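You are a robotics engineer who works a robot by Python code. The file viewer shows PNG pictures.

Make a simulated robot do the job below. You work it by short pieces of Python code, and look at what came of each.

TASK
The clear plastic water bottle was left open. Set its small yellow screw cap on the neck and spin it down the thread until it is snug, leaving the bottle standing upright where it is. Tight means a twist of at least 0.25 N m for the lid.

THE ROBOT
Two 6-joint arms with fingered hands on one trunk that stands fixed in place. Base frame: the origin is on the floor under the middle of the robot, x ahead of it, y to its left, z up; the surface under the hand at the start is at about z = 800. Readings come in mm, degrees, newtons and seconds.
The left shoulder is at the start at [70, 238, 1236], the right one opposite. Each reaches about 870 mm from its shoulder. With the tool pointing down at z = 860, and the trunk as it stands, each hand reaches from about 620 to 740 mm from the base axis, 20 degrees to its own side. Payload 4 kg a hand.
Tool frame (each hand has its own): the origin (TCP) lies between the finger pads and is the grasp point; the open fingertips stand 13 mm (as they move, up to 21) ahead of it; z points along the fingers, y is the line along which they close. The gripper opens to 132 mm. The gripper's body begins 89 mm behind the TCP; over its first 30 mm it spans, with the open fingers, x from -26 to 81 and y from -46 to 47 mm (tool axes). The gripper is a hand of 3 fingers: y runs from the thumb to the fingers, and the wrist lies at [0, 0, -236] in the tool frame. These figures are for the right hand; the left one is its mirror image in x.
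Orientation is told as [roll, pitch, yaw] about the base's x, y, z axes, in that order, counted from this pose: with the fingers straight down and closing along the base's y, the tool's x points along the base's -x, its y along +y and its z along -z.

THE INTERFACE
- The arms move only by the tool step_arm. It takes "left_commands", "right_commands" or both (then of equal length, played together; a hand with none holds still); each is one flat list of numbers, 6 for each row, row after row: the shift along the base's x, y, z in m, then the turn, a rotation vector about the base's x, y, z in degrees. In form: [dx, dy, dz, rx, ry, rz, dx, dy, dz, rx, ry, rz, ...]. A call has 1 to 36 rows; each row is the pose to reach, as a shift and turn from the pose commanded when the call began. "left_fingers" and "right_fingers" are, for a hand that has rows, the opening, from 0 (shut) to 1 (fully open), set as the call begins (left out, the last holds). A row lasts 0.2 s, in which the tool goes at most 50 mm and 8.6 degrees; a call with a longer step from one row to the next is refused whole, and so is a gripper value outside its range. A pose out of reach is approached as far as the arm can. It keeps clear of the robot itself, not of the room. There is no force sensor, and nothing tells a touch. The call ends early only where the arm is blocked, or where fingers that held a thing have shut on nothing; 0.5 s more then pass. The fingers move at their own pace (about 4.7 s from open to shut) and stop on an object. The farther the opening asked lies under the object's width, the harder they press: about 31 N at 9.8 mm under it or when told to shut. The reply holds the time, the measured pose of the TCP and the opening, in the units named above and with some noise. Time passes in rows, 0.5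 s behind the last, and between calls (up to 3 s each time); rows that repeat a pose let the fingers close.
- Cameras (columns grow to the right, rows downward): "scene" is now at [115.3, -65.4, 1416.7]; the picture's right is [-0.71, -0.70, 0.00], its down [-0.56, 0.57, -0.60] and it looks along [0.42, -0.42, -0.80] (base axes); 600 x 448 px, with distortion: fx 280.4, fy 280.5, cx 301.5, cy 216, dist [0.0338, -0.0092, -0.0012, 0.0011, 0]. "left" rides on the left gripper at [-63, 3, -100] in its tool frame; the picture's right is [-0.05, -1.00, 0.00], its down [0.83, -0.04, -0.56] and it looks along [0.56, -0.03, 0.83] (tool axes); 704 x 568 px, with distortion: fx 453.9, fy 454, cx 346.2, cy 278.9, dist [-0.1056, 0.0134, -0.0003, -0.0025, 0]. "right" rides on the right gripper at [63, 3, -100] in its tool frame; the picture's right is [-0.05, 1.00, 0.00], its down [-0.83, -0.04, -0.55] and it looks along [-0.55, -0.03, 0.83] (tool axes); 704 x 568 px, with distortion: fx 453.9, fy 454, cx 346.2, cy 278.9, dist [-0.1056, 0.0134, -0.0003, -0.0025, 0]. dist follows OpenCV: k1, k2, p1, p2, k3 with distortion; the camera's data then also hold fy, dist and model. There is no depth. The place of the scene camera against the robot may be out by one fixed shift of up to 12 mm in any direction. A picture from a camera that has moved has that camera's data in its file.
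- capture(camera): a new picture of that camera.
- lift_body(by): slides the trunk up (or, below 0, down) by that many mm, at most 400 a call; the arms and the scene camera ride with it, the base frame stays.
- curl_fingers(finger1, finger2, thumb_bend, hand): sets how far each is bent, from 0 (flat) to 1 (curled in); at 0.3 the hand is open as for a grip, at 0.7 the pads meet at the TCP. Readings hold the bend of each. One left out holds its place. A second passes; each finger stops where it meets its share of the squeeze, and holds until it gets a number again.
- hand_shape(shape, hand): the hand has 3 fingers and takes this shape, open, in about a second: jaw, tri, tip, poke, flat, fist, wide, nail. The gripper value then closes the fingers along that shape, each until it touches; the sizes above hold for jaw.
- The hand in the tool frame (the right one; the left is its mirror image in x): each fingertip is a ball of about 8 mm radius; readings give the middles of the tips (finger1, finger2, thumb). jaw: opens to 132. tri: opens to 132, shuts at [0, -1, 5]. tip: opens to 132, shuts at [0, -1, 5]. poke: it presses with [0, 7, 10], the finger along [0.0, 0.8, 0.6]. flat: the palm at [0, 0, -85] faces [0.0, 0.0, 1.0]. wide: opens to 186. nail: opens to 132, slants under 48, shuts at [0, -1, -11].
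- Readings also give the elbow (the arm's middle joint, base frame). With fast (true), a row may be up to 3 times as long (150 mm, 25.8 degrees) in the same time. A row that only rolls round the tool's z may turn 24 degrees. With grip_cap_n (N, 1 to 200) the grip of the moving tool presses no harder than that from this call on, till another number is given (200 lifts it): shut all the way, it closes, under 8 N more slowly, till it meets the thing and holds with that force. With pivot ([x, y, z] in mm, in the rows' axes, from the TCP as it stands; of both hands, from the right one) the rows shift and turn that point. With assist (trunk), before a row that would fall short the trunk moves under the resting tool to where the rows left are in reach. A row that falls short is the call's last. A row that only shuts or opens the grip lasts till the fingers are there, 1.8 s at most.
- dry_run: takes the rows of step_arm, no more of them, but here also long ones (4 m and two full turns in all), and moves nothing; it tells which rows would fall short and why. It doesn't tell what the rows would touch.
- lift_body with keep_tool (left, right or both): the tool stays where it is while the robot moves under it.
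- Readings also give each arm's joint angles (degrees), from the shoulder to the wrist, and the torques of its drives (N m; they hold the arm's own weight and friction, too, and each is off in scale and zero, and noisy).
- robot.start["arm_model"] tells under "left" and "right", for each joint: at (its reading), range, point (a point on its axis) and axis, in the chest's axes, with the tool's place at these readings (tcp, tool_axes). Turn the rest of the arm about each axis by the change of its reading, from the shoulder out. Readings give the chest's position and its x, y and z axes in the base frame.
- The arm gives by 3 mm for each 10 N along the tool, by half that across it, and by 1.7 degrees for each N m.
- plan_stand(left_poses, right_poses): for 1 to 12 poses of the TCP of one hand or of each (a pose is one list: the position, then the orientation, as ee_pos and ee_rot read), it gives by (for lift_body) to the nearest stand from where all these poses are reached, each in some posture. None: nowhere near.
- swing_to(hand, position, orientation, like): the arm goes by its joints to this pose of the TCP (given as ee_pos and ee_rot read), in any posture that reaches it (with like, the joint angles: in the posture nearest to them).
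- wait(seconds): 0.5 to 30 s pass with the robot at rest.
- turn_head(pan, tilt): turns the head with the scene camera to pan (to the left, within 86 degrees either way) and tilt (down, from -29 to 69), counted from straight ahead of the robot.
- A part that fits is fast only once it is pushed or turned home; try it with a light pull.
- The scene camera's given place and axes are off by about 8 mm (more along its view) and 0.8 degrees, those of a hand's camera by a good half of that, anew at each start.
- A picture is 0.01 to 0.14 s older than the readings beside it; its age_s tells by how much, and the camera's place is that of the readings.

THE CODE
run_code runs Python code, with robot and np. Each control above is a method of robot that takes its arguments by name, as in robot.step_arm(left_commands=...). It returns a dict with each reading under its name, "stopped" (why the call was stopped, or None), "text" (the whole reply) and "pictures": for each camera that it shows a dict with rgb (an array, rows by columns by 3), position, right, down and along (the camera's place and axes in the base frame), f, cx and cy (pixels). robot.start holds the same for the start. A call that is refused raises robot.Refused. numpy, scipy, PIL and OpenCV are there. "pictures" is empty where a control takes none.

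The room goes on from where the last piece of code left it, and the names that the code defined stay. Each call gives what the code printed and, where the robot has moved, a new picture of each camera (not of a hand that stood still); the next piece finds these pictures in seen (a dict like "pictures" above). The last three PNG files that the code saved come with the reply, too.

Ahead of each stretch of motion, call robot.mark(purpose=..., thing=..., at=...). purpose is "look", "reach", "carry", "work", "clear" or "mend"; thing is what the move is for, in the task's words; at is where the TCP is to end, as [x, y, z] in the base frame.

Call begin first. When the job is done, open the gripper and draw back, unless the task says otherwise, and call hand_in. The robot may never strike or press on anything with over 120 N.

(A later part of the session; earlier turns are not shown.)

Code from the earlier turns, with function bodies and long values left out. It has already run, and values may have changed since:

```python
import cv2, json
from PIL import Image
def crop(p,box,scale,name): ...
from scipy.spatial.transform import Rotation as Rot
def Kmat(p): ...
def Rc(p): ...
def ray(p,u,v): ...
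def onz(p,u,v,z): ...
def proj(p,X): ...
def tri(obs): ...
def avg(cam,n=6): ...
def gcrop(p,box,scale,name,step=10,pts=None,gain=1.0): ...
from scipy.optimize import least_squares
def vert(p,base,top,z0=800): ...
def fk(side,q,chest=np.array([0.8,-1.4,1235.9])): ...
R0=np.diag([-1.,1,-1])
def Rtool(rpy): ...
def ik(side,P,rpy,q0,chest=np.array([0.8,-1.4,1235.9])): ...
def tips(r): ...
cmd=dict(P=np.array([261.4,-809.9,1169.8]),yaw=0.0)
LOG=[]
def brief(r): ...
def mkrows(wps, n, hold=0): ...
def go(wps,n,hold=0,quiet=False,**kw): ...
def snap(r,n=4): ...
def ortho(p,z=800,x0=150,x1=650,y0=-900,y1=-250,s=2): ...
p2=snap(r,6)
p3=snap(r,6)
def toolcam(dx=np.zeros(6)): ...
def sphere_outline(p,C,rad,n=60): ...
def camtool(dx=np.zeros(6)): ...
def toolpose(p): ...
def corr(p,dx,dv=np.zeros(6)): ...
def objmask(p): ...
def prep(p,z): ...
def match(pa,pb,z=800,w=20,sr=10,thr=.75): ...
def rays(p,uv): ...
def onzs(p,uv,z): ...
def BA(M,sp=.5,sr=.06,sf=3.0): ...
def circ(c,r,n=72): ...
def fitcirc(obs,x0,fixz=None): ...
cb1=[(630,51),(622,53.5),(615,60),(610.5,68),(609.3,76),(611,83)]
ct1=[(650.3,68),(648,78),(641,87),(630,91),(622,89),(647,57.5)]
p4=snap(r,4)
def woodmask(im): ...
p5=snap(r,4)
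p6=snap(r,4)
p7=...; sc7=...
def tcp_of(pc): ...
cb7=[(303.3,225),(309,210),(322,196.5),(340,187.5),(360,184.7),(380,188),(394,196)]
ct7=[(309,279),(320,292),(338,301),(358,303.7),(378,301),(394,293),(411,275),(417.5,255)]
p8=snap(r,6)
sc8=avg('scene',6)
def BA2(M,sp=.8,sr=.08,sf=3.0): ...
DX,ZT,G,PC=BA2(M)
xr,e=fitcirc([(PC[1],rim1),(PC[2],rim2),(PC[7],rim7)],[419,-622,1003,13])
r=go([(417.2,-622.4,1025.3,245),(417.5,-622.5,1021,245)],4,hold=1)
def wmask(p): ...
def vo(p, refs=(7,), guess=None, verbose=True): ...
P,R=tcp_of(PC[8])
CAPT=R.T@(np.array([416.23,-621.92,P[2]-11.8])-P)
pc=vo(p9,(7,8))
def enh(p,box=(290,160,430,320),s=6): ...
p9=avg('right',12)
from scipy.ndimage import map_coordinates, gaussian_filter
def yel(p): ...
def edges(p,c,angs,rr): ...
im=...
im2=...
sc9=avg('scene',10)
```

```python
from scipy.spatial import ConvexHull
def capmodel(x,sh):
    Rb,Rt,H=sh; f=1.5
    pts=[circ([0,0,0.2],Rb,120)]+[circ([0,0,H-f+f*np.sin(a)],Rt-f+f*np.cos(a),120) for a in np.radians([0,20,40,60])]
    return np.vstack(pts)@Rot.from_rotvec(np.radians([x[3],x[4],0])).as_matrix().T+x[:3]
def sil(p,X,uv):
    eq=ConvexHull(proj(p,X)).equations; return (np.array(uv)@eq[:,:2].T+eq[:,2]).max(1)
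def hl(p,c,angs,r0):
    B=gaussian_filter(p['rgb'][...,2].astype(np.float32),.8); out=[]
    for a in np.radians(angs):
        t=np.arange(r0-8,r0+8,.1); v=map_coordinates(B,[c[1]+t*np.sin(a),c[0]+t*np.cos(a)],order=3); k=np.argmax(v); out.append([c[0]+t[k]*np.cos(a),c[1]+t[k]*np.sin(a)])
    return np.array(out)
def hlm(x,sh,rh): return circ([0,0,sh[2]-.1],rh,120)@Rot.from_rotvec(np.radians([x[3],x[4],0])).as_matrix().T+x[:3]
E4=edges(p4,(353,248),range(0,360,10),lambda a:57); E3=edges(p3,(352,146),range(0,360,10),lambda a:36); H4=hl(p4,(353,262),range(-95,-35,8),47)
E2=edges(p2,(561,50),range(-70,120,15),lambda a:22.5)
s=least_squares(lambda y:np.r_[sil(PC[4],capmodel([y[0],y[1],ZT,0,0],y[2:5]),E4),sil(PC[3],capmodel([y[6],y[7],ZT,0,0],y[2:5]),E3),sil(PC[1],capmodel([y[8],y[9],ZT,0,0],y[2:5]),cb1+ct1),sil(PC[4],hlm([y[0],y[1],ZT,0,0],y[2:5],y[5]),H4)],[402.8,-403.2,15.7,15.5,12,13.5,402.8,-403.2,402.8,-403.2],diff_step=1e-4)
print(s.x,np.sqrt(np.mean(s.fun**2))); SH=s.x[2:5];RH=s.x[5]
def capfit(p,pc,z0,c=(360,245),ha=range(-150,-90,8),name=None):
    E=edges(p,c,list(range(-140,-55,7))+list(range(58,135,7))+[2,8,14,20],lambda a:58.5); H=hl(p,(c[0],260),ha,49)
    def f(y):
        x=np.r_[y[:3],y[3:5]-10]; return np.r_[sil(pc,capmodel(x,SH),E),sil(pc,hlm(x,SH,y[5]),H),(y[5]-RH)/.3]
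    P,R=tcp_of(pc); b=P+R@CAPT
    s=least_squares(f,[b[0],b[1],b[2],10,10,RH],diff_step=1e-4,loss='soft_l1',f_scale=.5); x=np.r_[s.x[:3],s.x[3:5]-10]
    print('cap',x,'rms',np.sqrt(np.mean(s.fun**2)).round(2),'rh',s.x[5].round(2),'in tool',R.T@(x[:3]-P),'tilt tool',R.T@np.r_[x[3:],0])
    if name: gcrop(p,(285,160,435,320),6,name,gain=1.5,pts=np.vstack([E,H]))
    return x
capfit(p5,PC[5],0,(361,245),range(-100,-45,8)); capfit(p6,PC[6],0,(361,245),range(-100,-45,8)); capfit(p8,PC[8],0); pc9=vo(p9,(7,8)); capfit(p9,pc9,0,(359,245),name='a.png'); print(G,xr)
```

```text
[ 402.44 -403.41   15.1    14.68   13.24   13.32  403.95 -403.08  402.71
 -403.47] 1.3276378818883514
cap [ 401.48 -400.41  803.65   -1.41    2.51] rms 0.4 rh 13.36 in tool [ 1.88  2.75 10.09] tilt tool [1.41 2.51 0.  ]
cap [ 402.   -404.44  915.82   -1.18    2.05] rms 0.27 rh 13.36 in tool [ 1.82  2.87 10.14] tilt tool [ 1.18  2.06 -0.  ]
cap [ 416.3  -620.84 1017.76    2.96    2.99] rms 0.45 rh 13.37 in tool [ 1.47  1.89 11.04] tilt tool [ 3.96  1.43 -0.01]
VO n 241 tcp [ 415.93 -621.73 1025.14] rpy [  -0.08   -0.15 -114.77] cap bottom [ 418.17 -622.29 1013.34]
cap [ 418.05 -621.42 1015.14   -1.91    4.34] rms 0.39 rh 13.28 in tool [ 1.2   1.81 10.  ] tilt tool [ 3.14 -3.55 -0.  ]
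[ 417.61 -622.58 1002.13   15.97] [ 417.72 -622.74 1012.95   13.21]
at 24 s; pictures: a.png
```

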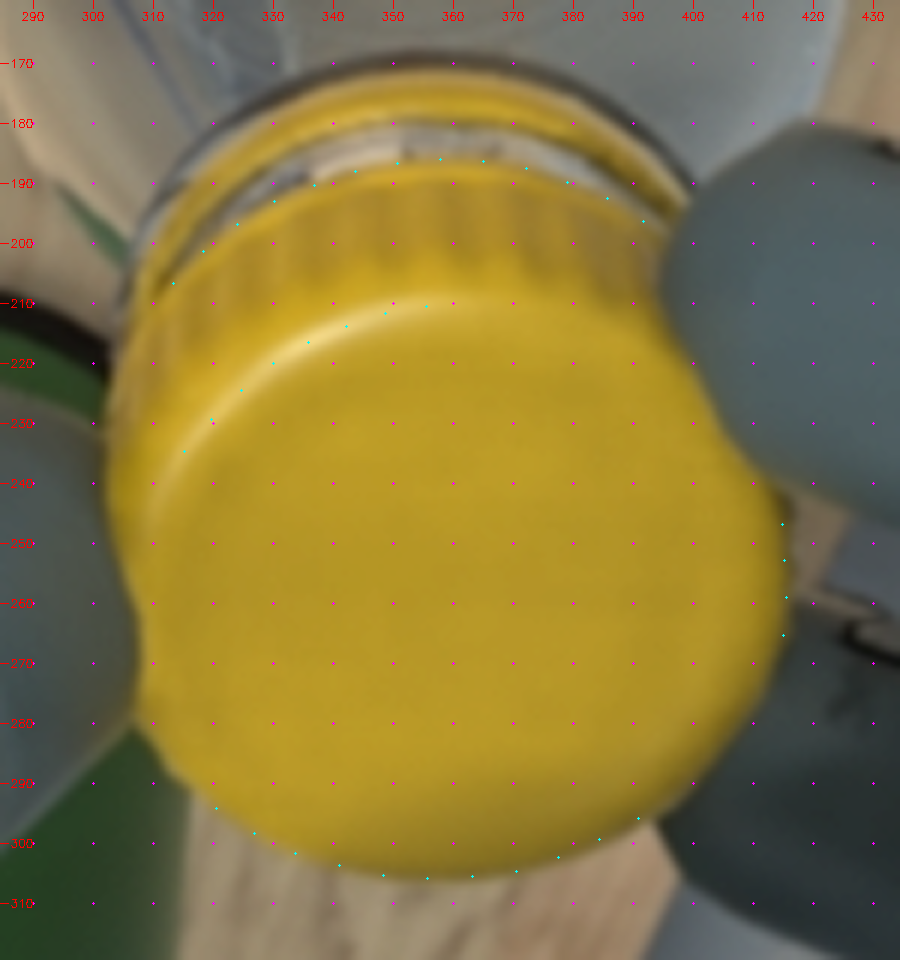

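```python
def gorows(Q,quiet=False,**kw):
    Q=np.array(Q,float); rows=[]
    for q in Q: rows+=[float(x) for x in (q[:3]-cmd['P'])/1000]+[0.,0.,float(q[3]-cmd['yaw'])]
    r=robot.step_arm(right_commands=rows,**kw)
    if r['stopped'] is None: cmd['P']=Q[-1,:3].copy(); cmd['yaw']=Q[-1,3]
    else: print('STOPPED',r['text'])
    LOG.append((cmd['P'].copy(),cmd['yaw'],{k:v for k,v in r.items() if k!='pictures'}))
    if not quiet: brief(r)
    return r
r=gorows([(417.3,-622.9,1023,245),(416.9,-623.6,1023,245),(416.9,-623.7,1022.3,245),(416.9,-623.7,1021,245),(416.9,-623.7,1019.8,245),(416.9,-623.7,1019.5,245)])
p10=snap(r,6); pc=vo(p10,(7,8)); capfit(p10,pc,0,(359,245))
gcrop(p10,(260,60,470,320),4,'a.png',step=10,gain=1.5,pts=np.vstack([proj(pc,circ(G,G[3])),cb7,ct7]))
```

```text
t 25.1 stopped None cmd [ 416.9 -623.7 1019.5] 245.0
   right_ee_pos [416.1, -622.8, 1023.3]
   right_ee_rot [0.0, 0.0, -114.9]
   right_opening 25.1
   right_bend [0.64, 0.64, 0.63]
   right_fingertips [[11.8, 18.5, 3.9], [-11.9, 18.8, 2.9], [-0.6, -19.6, 2.1]]
   right_joint angles [-6.9, 99.8, 0.0, 82.7, -79.5, 84.4, -162.4]
   right_joint torques [5.65, 10.96, -1.01, -1.19, 0.26, -0.13, 0.15]
   chest position [0.4, 0.2, 1235.0]
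VO n 243 tcp [ 414.87 -622.74 1024.79] rpy [   0.02   -0.15 -114.77] cap bottom [ 417.12 -623.31 1013.  ]
cap [ 417.01 -622.42 1015.23   -3.54    4.1 ] rms 0.39 rh 13.2 in tool [1.21 1.81 9.56] tilt tool [ 2.24 -4.94 -0.01]
at 25 s; pictures: scene, a.png
```

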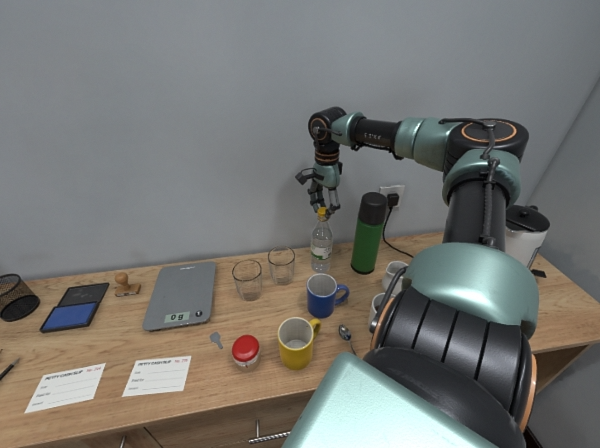

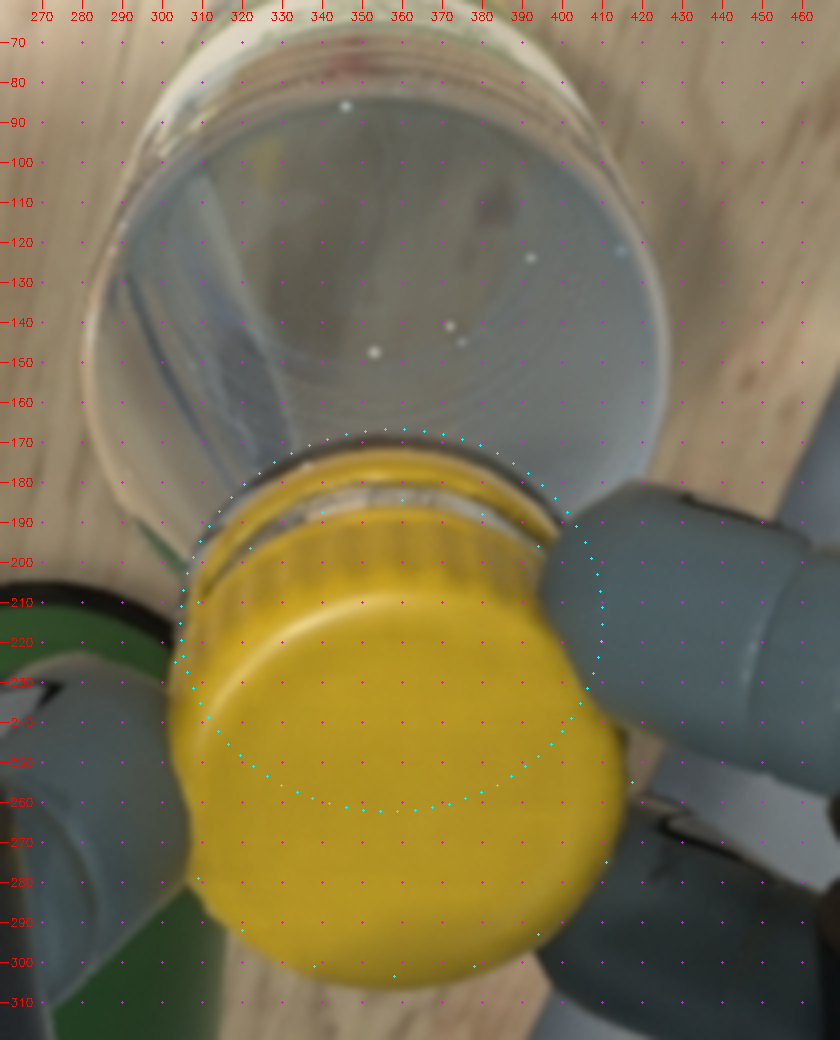

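```python
r=gorows([(416.9,-623.7,1022.5,245),(416.9,-623.7,1024.6,245),(416.9,-623.7,1024.6,245)])
p11=snap(r,8); pc=vo(p11,(7,8)); capfit(p11,pc,0,(359,245))
gcrop(p11,(260,60,470,320),4,'a.png',step=10,gain=1.5,pts=np.vstack([proj(pc,circ(G,G[3])),cb7,ct7]))
```

```text
t 25.8 stopped None cmd [ 416.9 -623.7 1024.6] 245.0
   right_ee_pos [414.4, -623.5, 1025.9]
   right_ee_rot [-0.3, 0.0, -114.8]
   right_opening 25.6
   right_bend [0.64, 0.64, 0.63]
   right_fingertips [[11.8, 18.5, 3.9], [-11.8, 18.9, 3.7], [-0.6, -19.6, 2.1]]
   right_joint angles [-6.5, 100.0, 0.0, 82.5, -79.2, 85.0, -162.7]
   right_joint torques [8.83, 12.99, -1.67, -2.0, 0.29, -0.22, 0.03]
   chest position [2.7, -0.6, 1235.8]
VO n 229 tcp [ 414.58 -624.37 1027.3 ] rpy [  -0.22   -0.02 -114.8 ] cap bottom [ 416.8  -624.9  1015.49]
cap [ 416.79 -623.6  1016.7     1.78    3.21] rms 0.38 rh 13.33 in tool [ 1.63  1.72 10.58] tilt tool [ 3.66  0.27 -0.  ]
at 26 s; pictures: scene, a.png
```

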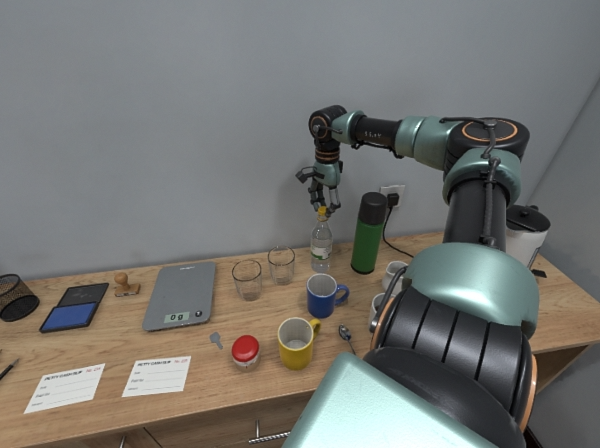

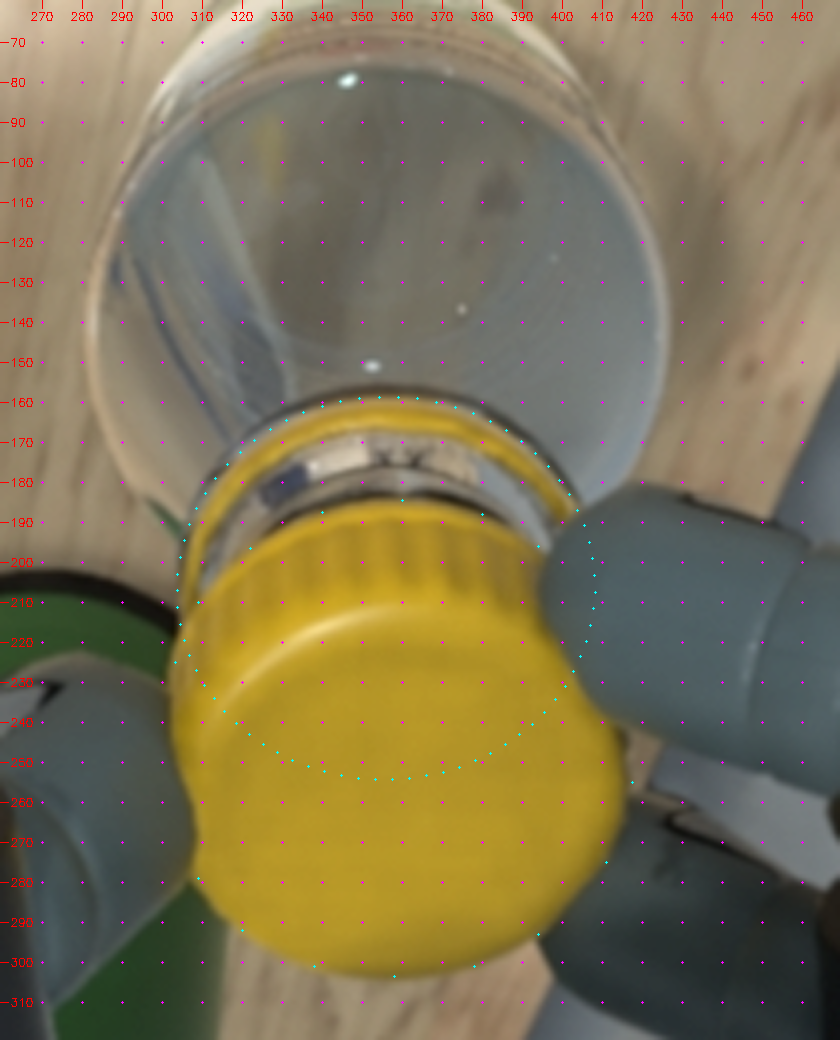

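```python
r=gorows([(417.1,-623.3,1023.8,245),(417.1,-623.3,1022.8,245),(417.1,-623.3,1022.0,245),(417.1,-623.3,1021.4,245),(417.1,-623.3,1021.4,245)])
p12=snap(r,8); pc=vo(p12,(7,8)); capfit(p12,pc,0,(359,245))
gcrop(p12,(260,60,470,320),4,'a.png',step=10,gain=1.5,pts=np.vstack([proj(pc,circ(G,G[3])),cb7,ct7]))
```

```text
t 27.1 stopped None cmd [ 417.1 -623.3 1021.4] 245.0
   right_ee_pos [416.3, -623.1, 1023.7]
   right_ee_rot [-0.2, 0.0, -114.8]
   right_opening 25.6
   right_bend [0.64, 0.64, 0.63]
   right_fingertips [[11.8, 18.5, 3.9], [-11.8, 18.9, 3.7], [-0.6, -19.6, 2.1]]
   right_joint angles [-7.1, 100.0, 0.0, 82.6, -79.2, 84.4, -162.5]
   right_joint torques [9.45, 13.14, -0.44, -0.98, 0.2, -0.16, -0.01]
   chest position [2.8, -0.3, 1235.9]
VO n 239 tcp [ 415.17 -623.1  1024.22] rpy [  -0.13   -0.01 -114.79] cap bottom [ 417.41 -623.63 1012.42]
cap [ 417.29 -622.43 1013.45    1.77    3.29] rms 0.4 rh 13.34 in tool [ 1.5   1.67 10.76] tilt tool [ 3.72  0.23 -0.  ]
at 27 s; pictures: scene, right, a.png
```

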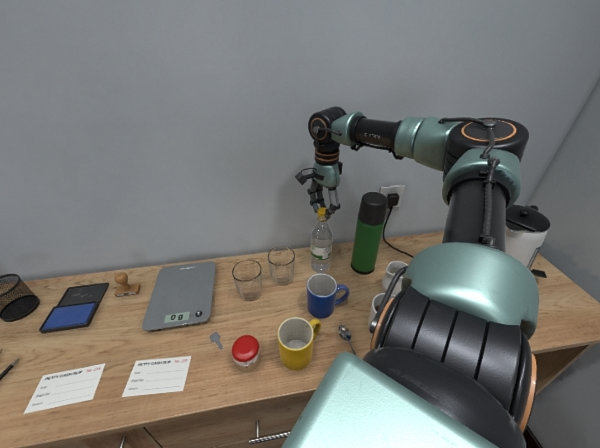

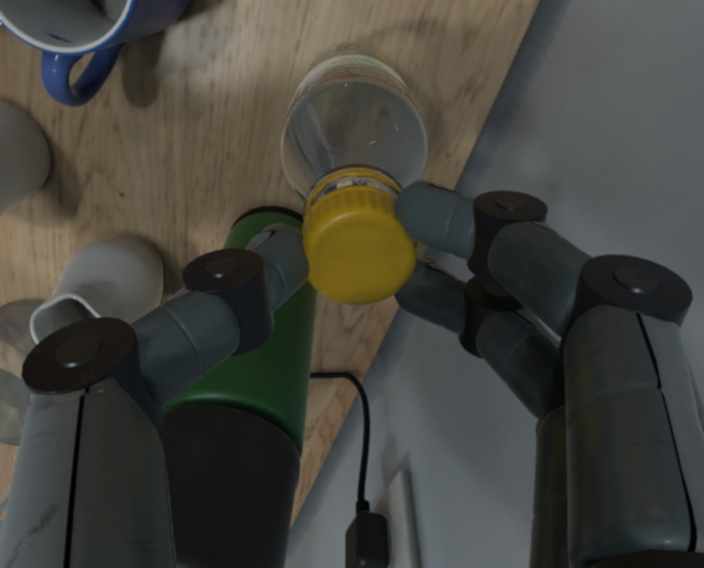

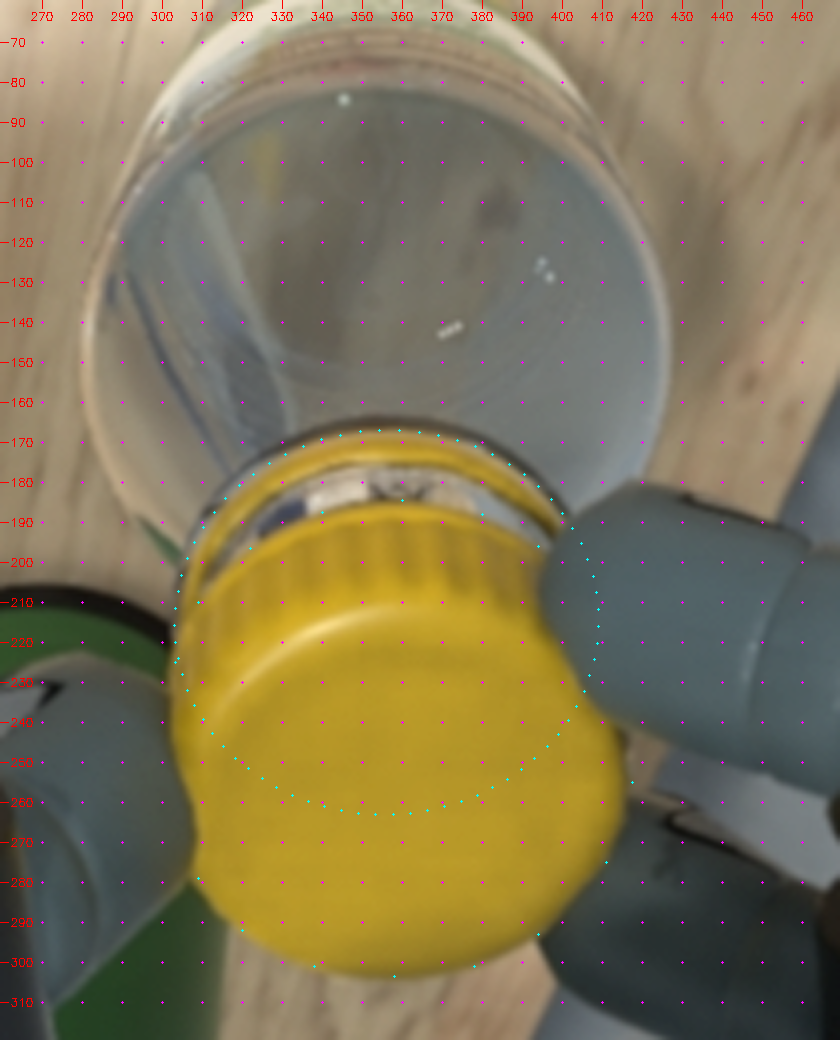

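```python
r=gorows([(417.1,-623.3,z,245) for z in (1020.2,1018.6,1017,1015.6,1014.8,1014.8)])
p13=snap(r,8); pc=vo(p13,(7,8)); 
try: capfit(p13,pc,0,(359,245))
except Exception as e: print(e)
gcrop(p13,(260,60,470,320),4,'a.png',step=10,gain=1.5,pts=np.vstack([proj(pc,circ(G,G[3])),cb7,ct7]))
sc13=avg('scene',6); gcrop(sc13,(290,170,360,285),9,'b.png',gain=1.3)
```

```text
t 28.4 stopped None cmd [ 417.1 -623.3 1014.8] 245.0
   right_ee_pos [416.4, -622.7, 1017.7]
   right_ee_rot [-0.1, 0.0, -114.8]
   right_opening 25.6
   right_bend [0.64, 0.64, 0.63]
   right_fingertips [[11.8, 18.5, 3.9], [-11.8, 18.9, 3.7], [-0.6, -19.6, 2.1]]
   right_joint angles [-8.6, 100.5, 0.0, 82.4, -78.5, 82.8, -162.7]
   right_joint torques [7.9, 12.38, -1.16, -2.09, 0.34, -0.38, -0.06]
   chest position [1.6, -0.4, 1236.1]
VO n 229 tcp [ 416.   -623.52 1019.36] rpy [   0.01   -0.07 -114.81] cap bottom [ 418.26 -624.08 1007.57]
cap [ 418.06 -623.15 1008.96   -0.13    2.82] rms 0.39 rh 13.32 in tool [ 1.22  1.72 10.4 ] tilt tool [ 2.5 -1.3 -0. ]
at 28 s; pictures: scene, right, a.png, b.png
```

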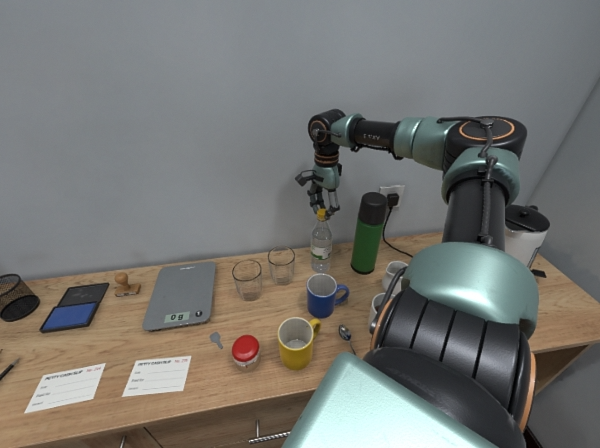

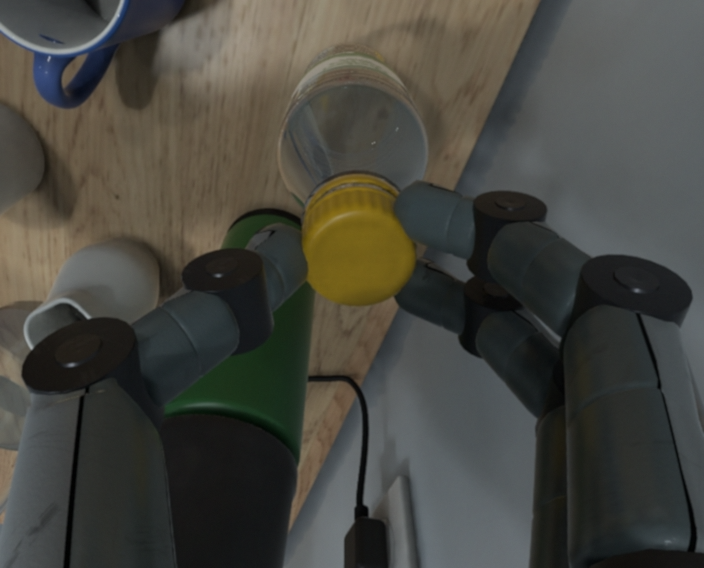

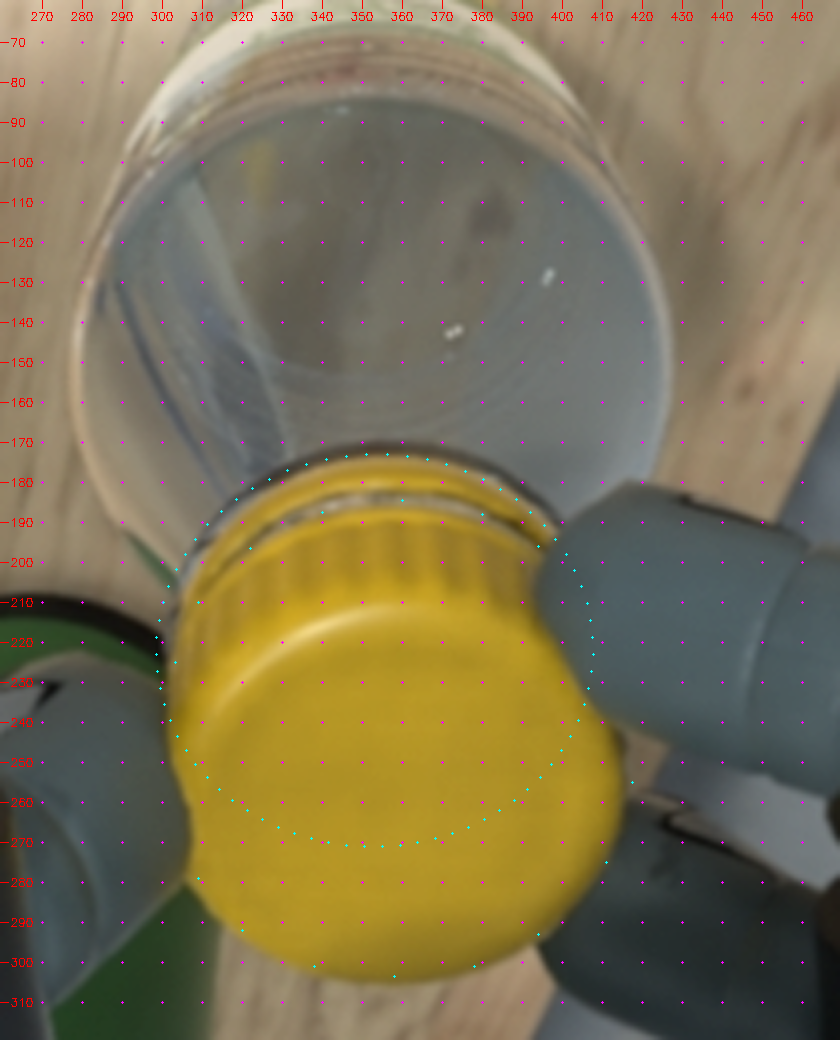

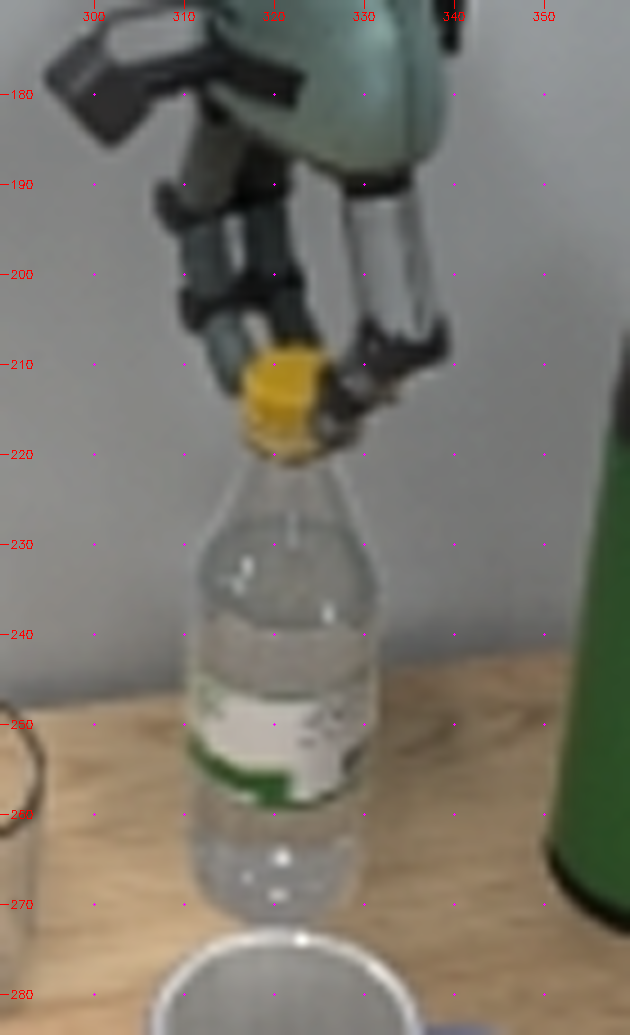

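```python
CC=np.array([0.5,2.0,0])
CEN=(cmd['P']+Rtool([0,0,cmd['yaw']])@CC)[:2]+[-0.4,0.5]; print(CEN)
def screw(yaw1,z1,step=8.4,hold=0,zfirst=False,**kw):
    n=max(1,int(np.ceil(abs(yaw1-cmd['yaw'])/step))); Q=[]
    for i in range(1,n+1):
        y=cmd['yaw']+(yaw1-cmd['yaw'])*i/n; z=cmd['P'][2]+(z1-cmd['P'][2])*(min(1,i/3) if zfirst else i/n)
        xy=CEN-(Rtool([0,0,y])@CC)[:2]; Q.append([xy[0],xy[1],z,y])
    return gorows(Q+[Q[-1]]*hold,**kw)
SCS=[sc7,sc13]
def look(r,n=6):
    p=snap(r,n); s=avg('scene',n); SCS.append(s); print('cam tcp',toolpose(p)[0])
    gcrop(p,(240,30,480,330),3,'a.png',step=20,gain=1.5,pts=np.vstack([cb7,ct7]))
    Image.fromarray(np.hstack([cv2.resize(np.clip(q['rgb'][180:280,298:345]*1.4,0,255).astype(np.uint8),None,fx=8,fy=8,interpolation=cv2.INTER_CUBIC) for q in (SCS[0],SCS[-2],SCS[-1])])).save('b.png')
    return p,s
robot.mark(purpose="work",thing="yellow screw cap",at=[417,-623,1015])
r=screw(125,1012.5)
p14,sc14=look(r)
```

```text
[ 418.72 -623.19]
t 31.9 stopped None cmd [ 420.08 -621.64 1012.5 ] 125.0
   right_ee_pos [420.4, -621.5, 1016.7]
   right_ee_rot [0.3, 0.1, 124.8]
   right_opening 25.4
   right_bend [0.64, 0.64, 0.63]
   right_fingertips [[11.8, 18.5, 3.9], [-11.8, 18.9, 3.7], [-0.6, -19.6, 2.1]]
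   right_joint angles [-10.9, 102.4, 0.0, 82.4, -76.6, 80.8, -42.4]
   right_joint torques [7.7, 10.75, -0.77, -0.32, 0.46, -0.27, 0.06]
   chest position [1.6, -0.5, 1236.0]
cam tcp [ 418.29 -621.45 1017.  ]
at 32 s; pictures: scene, right, a.png, b.png
```

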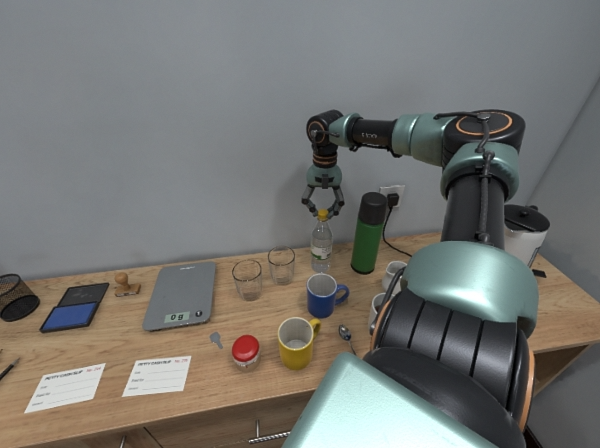

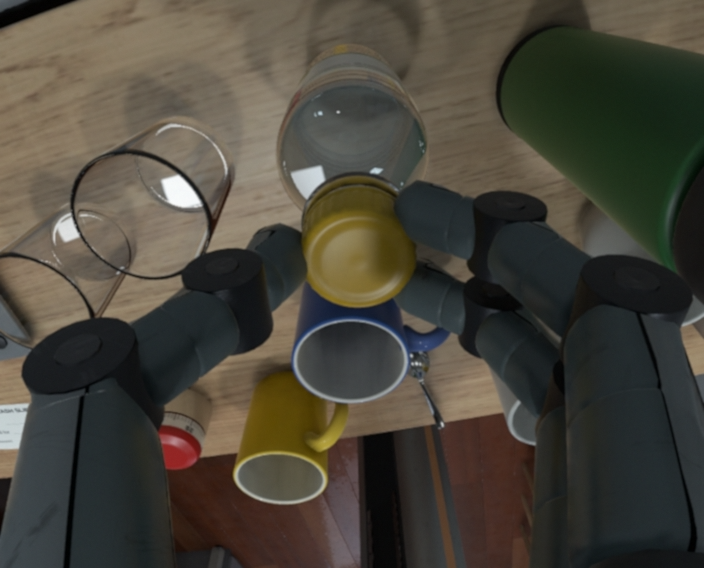

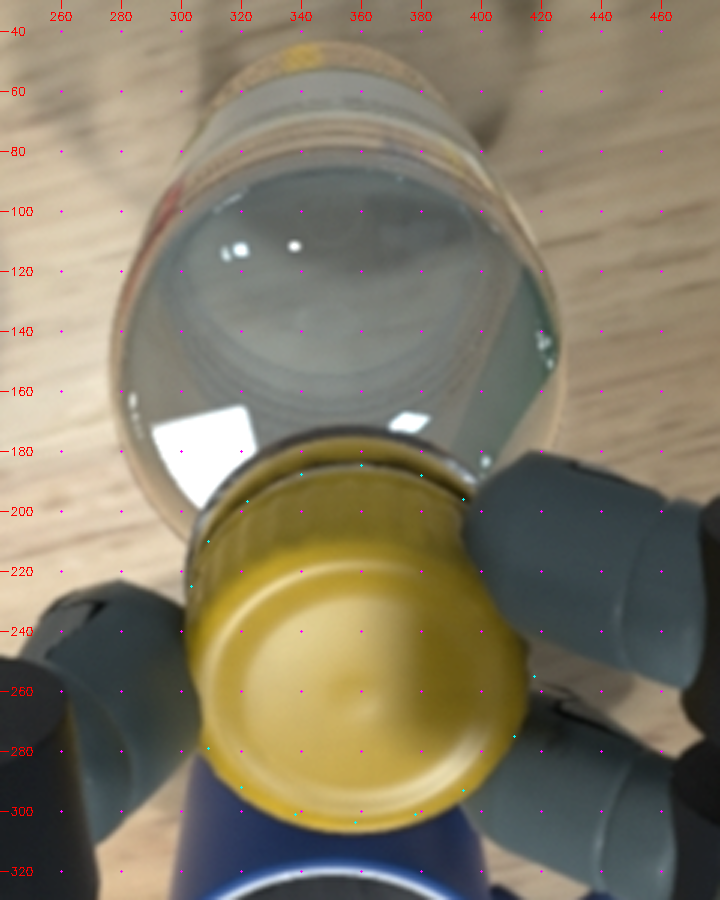

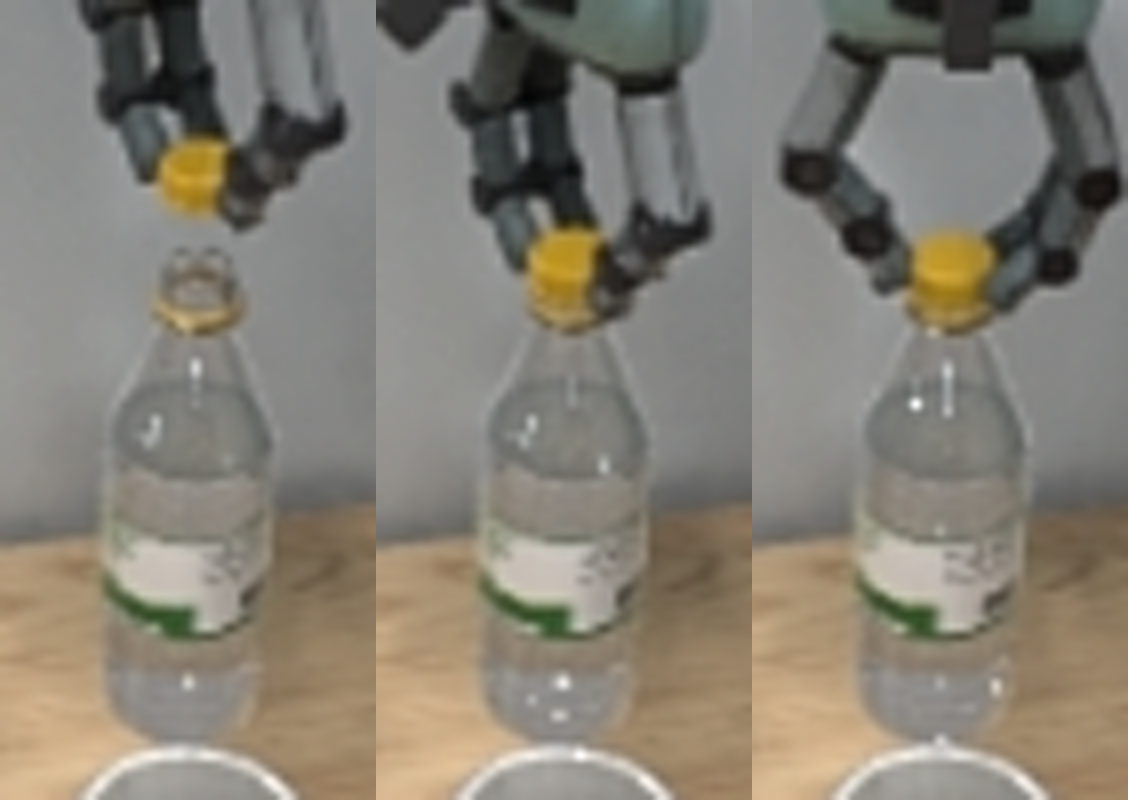

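```python
# bottle axis in the scene camera's own frame
def unwrap(s,ax,rad=29.5,zs=np.arange(845,915,2.),th=np.arange(-66,67,1.)):
    a0=np.degrees(np.arctan2(*(sc7['position'][:2]-ax)[::-1])); T,Z=np.meshgrid(np.radians(a0+th),zs[::-1])
    uv=proj(sc7,np.c_[ax[0]+rad*np.cos(T.ravel()),ax[1]+rad*np.sin(T.ravel()),Z.ravel()])
    return np.stack([map_coordinates(s['rgb'][...,c].astype(float),[uv[:,1],uv[:,0]],order=3).reshape(T.shape) for c in range(3)],-1)
Xa=vert(sc7,(320,266),(322.3,213.3))[0]; d=ray(sc7,320.8,248); o=sc7['position']; AX=(o+d*np.linalg.norm(Xa[:2]-o[:2])/np.linalg.norm(d[:2]))[:2]; print(AX)
def byaw(s,ref):
    A=unwrap(ref,AX);B=unwrap(s,AX); best=[]
    for k in range(-20,60):
        a=A[:,max(k,0):A.shape[1]+min(k,0)];b=B[:,max(-k,0):B.shape[1]-max(k,0)]; best.append((np.corrcoef(a.ravel(),b.ravel())[0,1],k))
    return max(best)
print(byaw(sc13,sc7),byaw(sc14,sc7))
Image.fromarray(cv2.resize(np.clip(np.vstack([unwrap(s,AX) for s in (sc7,sc13,sc14)])*1.4,0,255).astype(np.uint8),None,fx=5,fy=7)).save('a.png')
for P,y,l in LOG[6:]:
    print(P,y,np.array(l['right_ee_pos'])-P,l['right_joint torques'],l['right_ee_rot'])
q=r['right_joint angles']; p_,R_,pts_,axs_=fk('right',q); J=np.cross(axs_,(p_-pts_)/1000); print(J, axs_)
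```

```text
[ 423.17 -634.17]
(np.float64(0.9851481740908096), 0) (np.float64(0.9726891189507725), 5)
[ 415.  -621.5 1056. ] 245.0 [-0.5  0.7  2.5] [9.65, 13.08, -1.14, -1.4, 0.21, -0.14, -0.05] [-0.2, 0.0, -115.3]
[ 415.9 -621.8 1026.5] 245.0 [-2.6  0.3  0.4] [8.89, 13.13, -1.47, -1.29, 0.22, -0.2, 0.04] [-0.2, 0.0, -114.8]
[ 417.5 -622.5 1021. ] 245.0 [-1.1  1.2  2.4] [7.73, 11.43, -1.4, -1.5, 0.14, -0.17, 0.11] [-0.1, -0.1, -114.8]
[ 416.9 -623.7 1019.5] 245.0 [-0.8  0.9  3.8] [5.65, 10.96, -1.01, -1.19, 0.26, -0.13, 0.15] [0.0, 0.0, -114.9]
[ 416.9 -623.7 1024.6] 245.0 [-2.5  0.2  1.3] [8.83, 12.99, -1.67, -2.0, 0.29, -0.22, 0.03] [-0.3, 0.0, -114.8]
[ 417.1 -623.3 1021.4] 245.0 [-0.8  0.2  2.3] [9.45, 13.14, -0.44, -0.98, 0.2, -0.16, -0.01] [-0.2, 0.0, -114.8]
[ 417.1 -623.3 1014.8] 245.0 [-0.7  0.6  2.9] [7.9, 12.38, -1.16, -2.09, 0.34, -0.38, -0.06] [-0.1, 0.0, -114.8]
[ 420.08 -621.64 1012.5 ] 125.0 [0.32 0.14 4.2 ] [7.7, 10.75, -0.77, -0.32, 0.46, -0.27, 0.06] [0.3, 0.1, 124.8]
[[ 0.22  0.    0.35]
 [ 0.07 -0.15  0.38]
 [ 0.    0.   -0.  ]
 [ 0.01  0.34 -0.08]
 [ 0.03  0.23 -0.  ]
 [-0.23  0.03 -0.  ]
 [ 0.   -0.    0.  ]] [[ 0.   -1.    0.  ]
 [-0.98  0.    0.19]
 [ 0.    0.    0.  ]
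 [ 0.18  0.22  0.96]
 [ 0.98 -0.13 -0.16]
 [ 0.13  0.99 -0.01]
 [ 0.   -0.01 -1.  ]]
at 32 s; pictures: a.png
```

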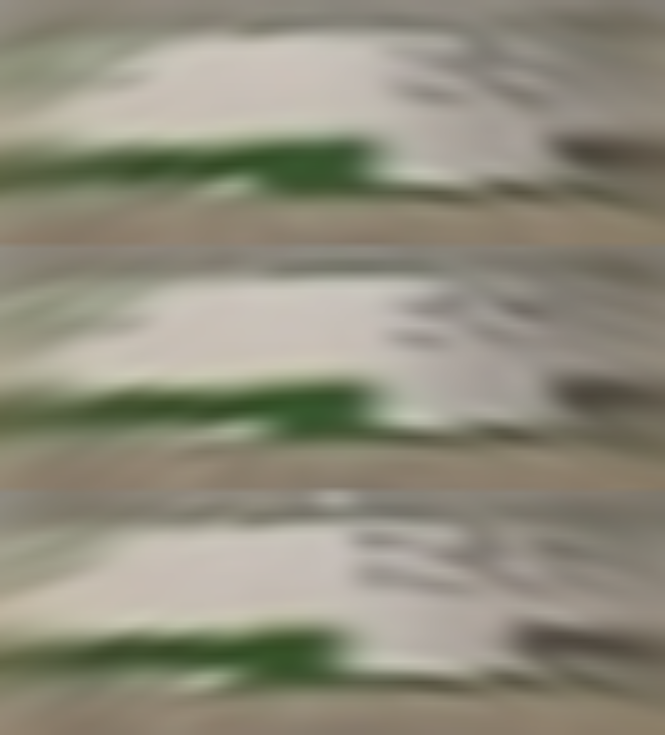

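```python
def byaw(s,ref):
    hp=lambda A:(A-gaussian_filter(A,(0,8,0)))[4:28]
    A=hp(unwrap(ref,AX));B=hp(unwrap(s,AX)); best=[]
    for k in range(-20,70):
        a=A[:,max(k,0):A.shape[1]+min(k,0)];b=B[:,max(-k,0):B.shape[1]-max(k,0)]; best.append((round(float(np.corrcoef(a.ravel(),b.ravel())[0,1]),3),k))
    return max(best)
def load(r):
    t=r['right_joint torques']; return round(((9.2-t[0])/.35+(13.1-t[1])/.38)/2,1)
print(byaw(sc14,sc7))
r=screw(15,1008.5,zfirst=True)
p15,sc15=look(r); print('bottle yaw',byaw(sc15,sc7),'load',load(r))
```

```text
(0.622, 5)
t 35.0 stopped None cmd [ 419.72 -624.99 1008.5 ] 15.0
   right_ee_pos [418.3, -623.2, 1015.0]
   right_ee_rot [-0.1, -0.1, 15.2]
   right_opening 25.4
   right_bend [0.64, 0.64, 0.63]
   right_fingertips [[11.8, 18.5, 3.9], [-11.8, 18.9, 3.7], [-0.6, -19.6, 2.1]]
   right_joint angles [-10.6, 101.7, 0.0, 81.9, -77.0, 80.9, 66.7]
   right_joint torques [6.37, 10.87, -0.57, -1.44, 0.22, -0.57, 0.08]
   chest position [1.1, -0.1, 1236.0]
cam tcp [ 419.2  -623.16 1016.66]
bottle yaw (0.687, 14) load 7.0
at 35 s; pictures: scene, right, a.png, b.png
```

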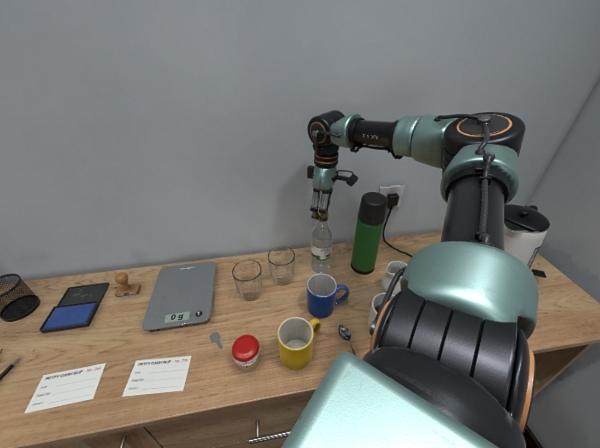

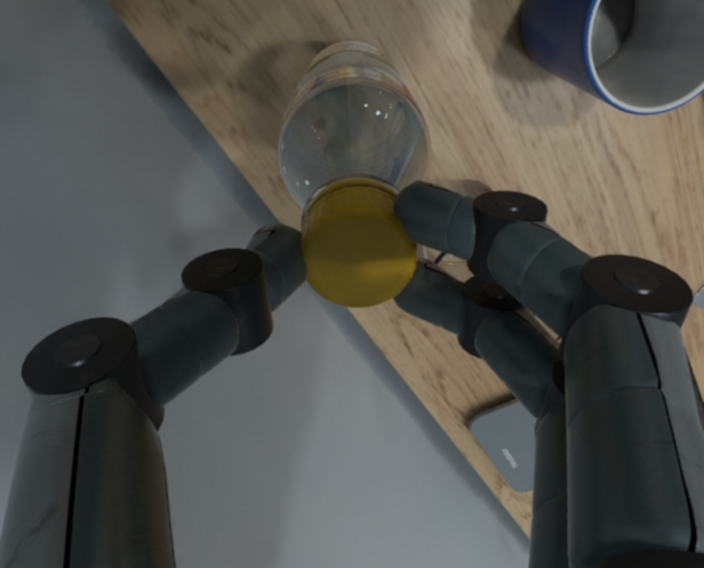

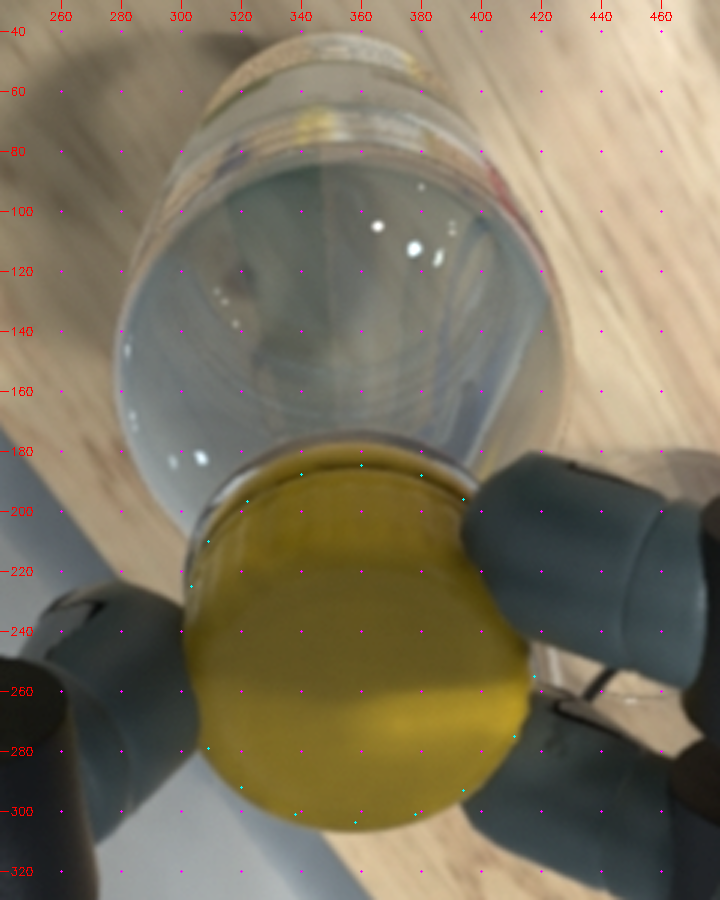

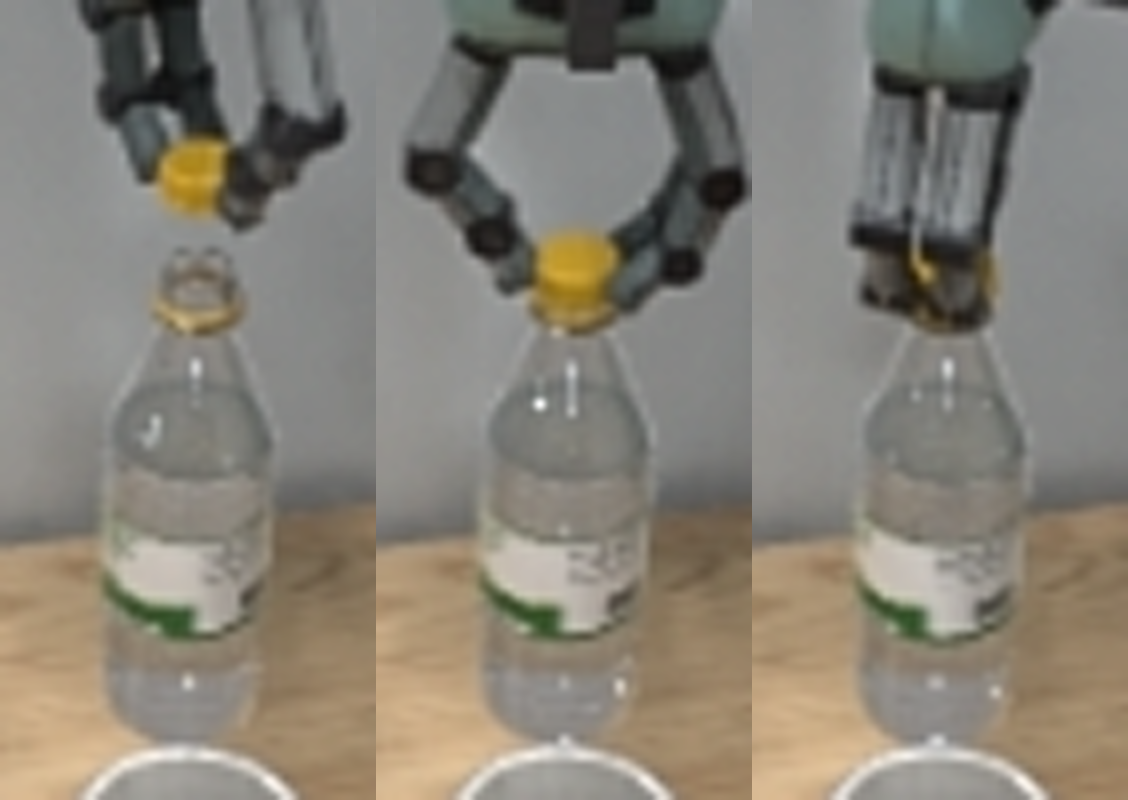

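```python
BX=dict(x0=180,x1=700,y0=-900,y1=-230,s=1.5)
def ringedge(p):
    return edges(p,(357,228),range(-140,-48,8),lambda a:52)
def silfit(p,pc,name=None):
    E=edges(p,(359,246),list(range(58,135,7))+[2,8,14,20],lambda a:59)
    s=least_squares(lambda y:sil(pc,capmodel([y[0],y[1],y[2],0,0],SH),E),[417.6,-622.6,1007],diff_step=1e-4); return s.x,E
for p,refs in [(p13,(7,8)),(p14,(0,1,2,7)),(p15,(0,1,2,7))]:
    pc=vo(p,refs); RE=ringedge(p); s=least_squares(lambda y:np.linalg.norm(onzs(pc,RE,G[2])[:,:2]-y,axis=1)-15.8,G[:2]); E=edges(p,(359,246),[90],lambda a:59)
    d=onzs(pc,E,1020)[0]; o=pc['position']; L=np.linalg.norm(s.x-o[:2])+14.5; zt=o[2]-(o[2]-1020)*L/np.linalg.norm(d[:2]-o[:2])
    print(' ring centre',s.x,'rms',s.fun.std().round(2),'ring v',RE[:,1].min().round(1),'far v',E[0,1].round(1),'cap top z',zt.round(2))
```

```text
VO n 231 tcp [ 416.   -623.39 1019.38] rpy [   0.02   -0.1  -114.81] cap bottom [ 418.26 -623.96 1007.58]
 ring centre [ 418.43 -623.05] rms 0.12 ring v 173.9 far v 305.3 cap top z 1021.54
VO n 51 tcp [ 418.18 -620.85 1016.33] rpy [  0.25   0.1  124.93] cap bottom [ 416.54 -622.57 1004.54]
 ring centre [ 417.7  -623.71] rms 0.1 ring v 175.3 far v 307.1 cap top z 1020.26
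VO n 222 tcp [ 418.23 -623.49 1016.13] rpy [-0.15 -0.11 15.47] cap bottom [ 417.21 -621.44 1004.33]
 ring centre [ 416.11 -621.89] rms 0.06 ring v 177.3 far v 306.1 cap top z 1019.03
at 35 s; pictures: none, as the robot has not moved
```

```python
ims=[]
PCS={}
for n,p,refs in [('12',p12,(7,8)),('13',p13,(7,8)),('14',p14,(0,1,2,7)),('15',p15,(0,1,2,7))]:
    pc=vo(p,refs,verbose=False); PCS[n]=pc
for n,pc in [('1',PC[1])]+list(PCS.items()):
    o=ortho(pc,810,x0=417.6-40,x1=417.6+40,y0=-622.6-40,y1=-622.6+40,s=5); o=np.clip((o.astype(float)-40)*2.2,0,255).astype(np.uint8)
    for a in np.radians(np.arange(0,360,10)): cv2.circle(o,(int(round(200+145*np.cos(a))),int(round(200+145*np.sin(a)))),1,(0,255,255),-1)
    cv2.putText(o,n,(5,20),0,.7,(255,0,0),2); ims.append(o[:400,:400])
Image.fromarray(np.vstack([np.hstack(ims[:3]),np.hstack(ims[3:]+[ims[0]*0])])).save('a.png')
def shift(ref,s,box):
    x0,y0,x1,y1=box; A=gaussian_filter(ref['rgb'].astype(float),(.7,.7,0));B=gaussian_filter(s['rgb'].astype(float),(.7,.7,0)); Y,X=np.mgrid[y0:y1,x0:x1]
    def f(d):
        b=np.stack([map_coordinates(B[y0-8:y1+8,x0-8:x1+8,c],[Y-y0+8+d[1]-10,X-x0+8+d[0]-10],order=3) for c in range(3)],-1); a=A[y0:y1,x0:x1]; return (a/a.mean((0,1))-b/b.mean((0,1))).ravel()
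    return least_squares(f,[10,10.],diff_step=1e-3,loss='soft_l1',f_scale=.02).x-10
for s in (sc13,sc14,sc15): print('mug',shift(sc7,s,(304,274,340,300)),'base',shift(sc7,s,(307,262,333,272)),'shoulder',shift(sc7,s,(309,225,335,242)))
```

```text
mug [-0.05 -0.07] base [-0.06 -0.04] shoulder [-0.03 -0.04]
mug [-0.01 -0.1 ] base [ 0.18 -0.02] shoulder [0.15 0.18]
mug [-0.09 -0.12] base [0.14 0.16] shoulder [0.11 0.37]
at 35 s; pictures: a.png
```

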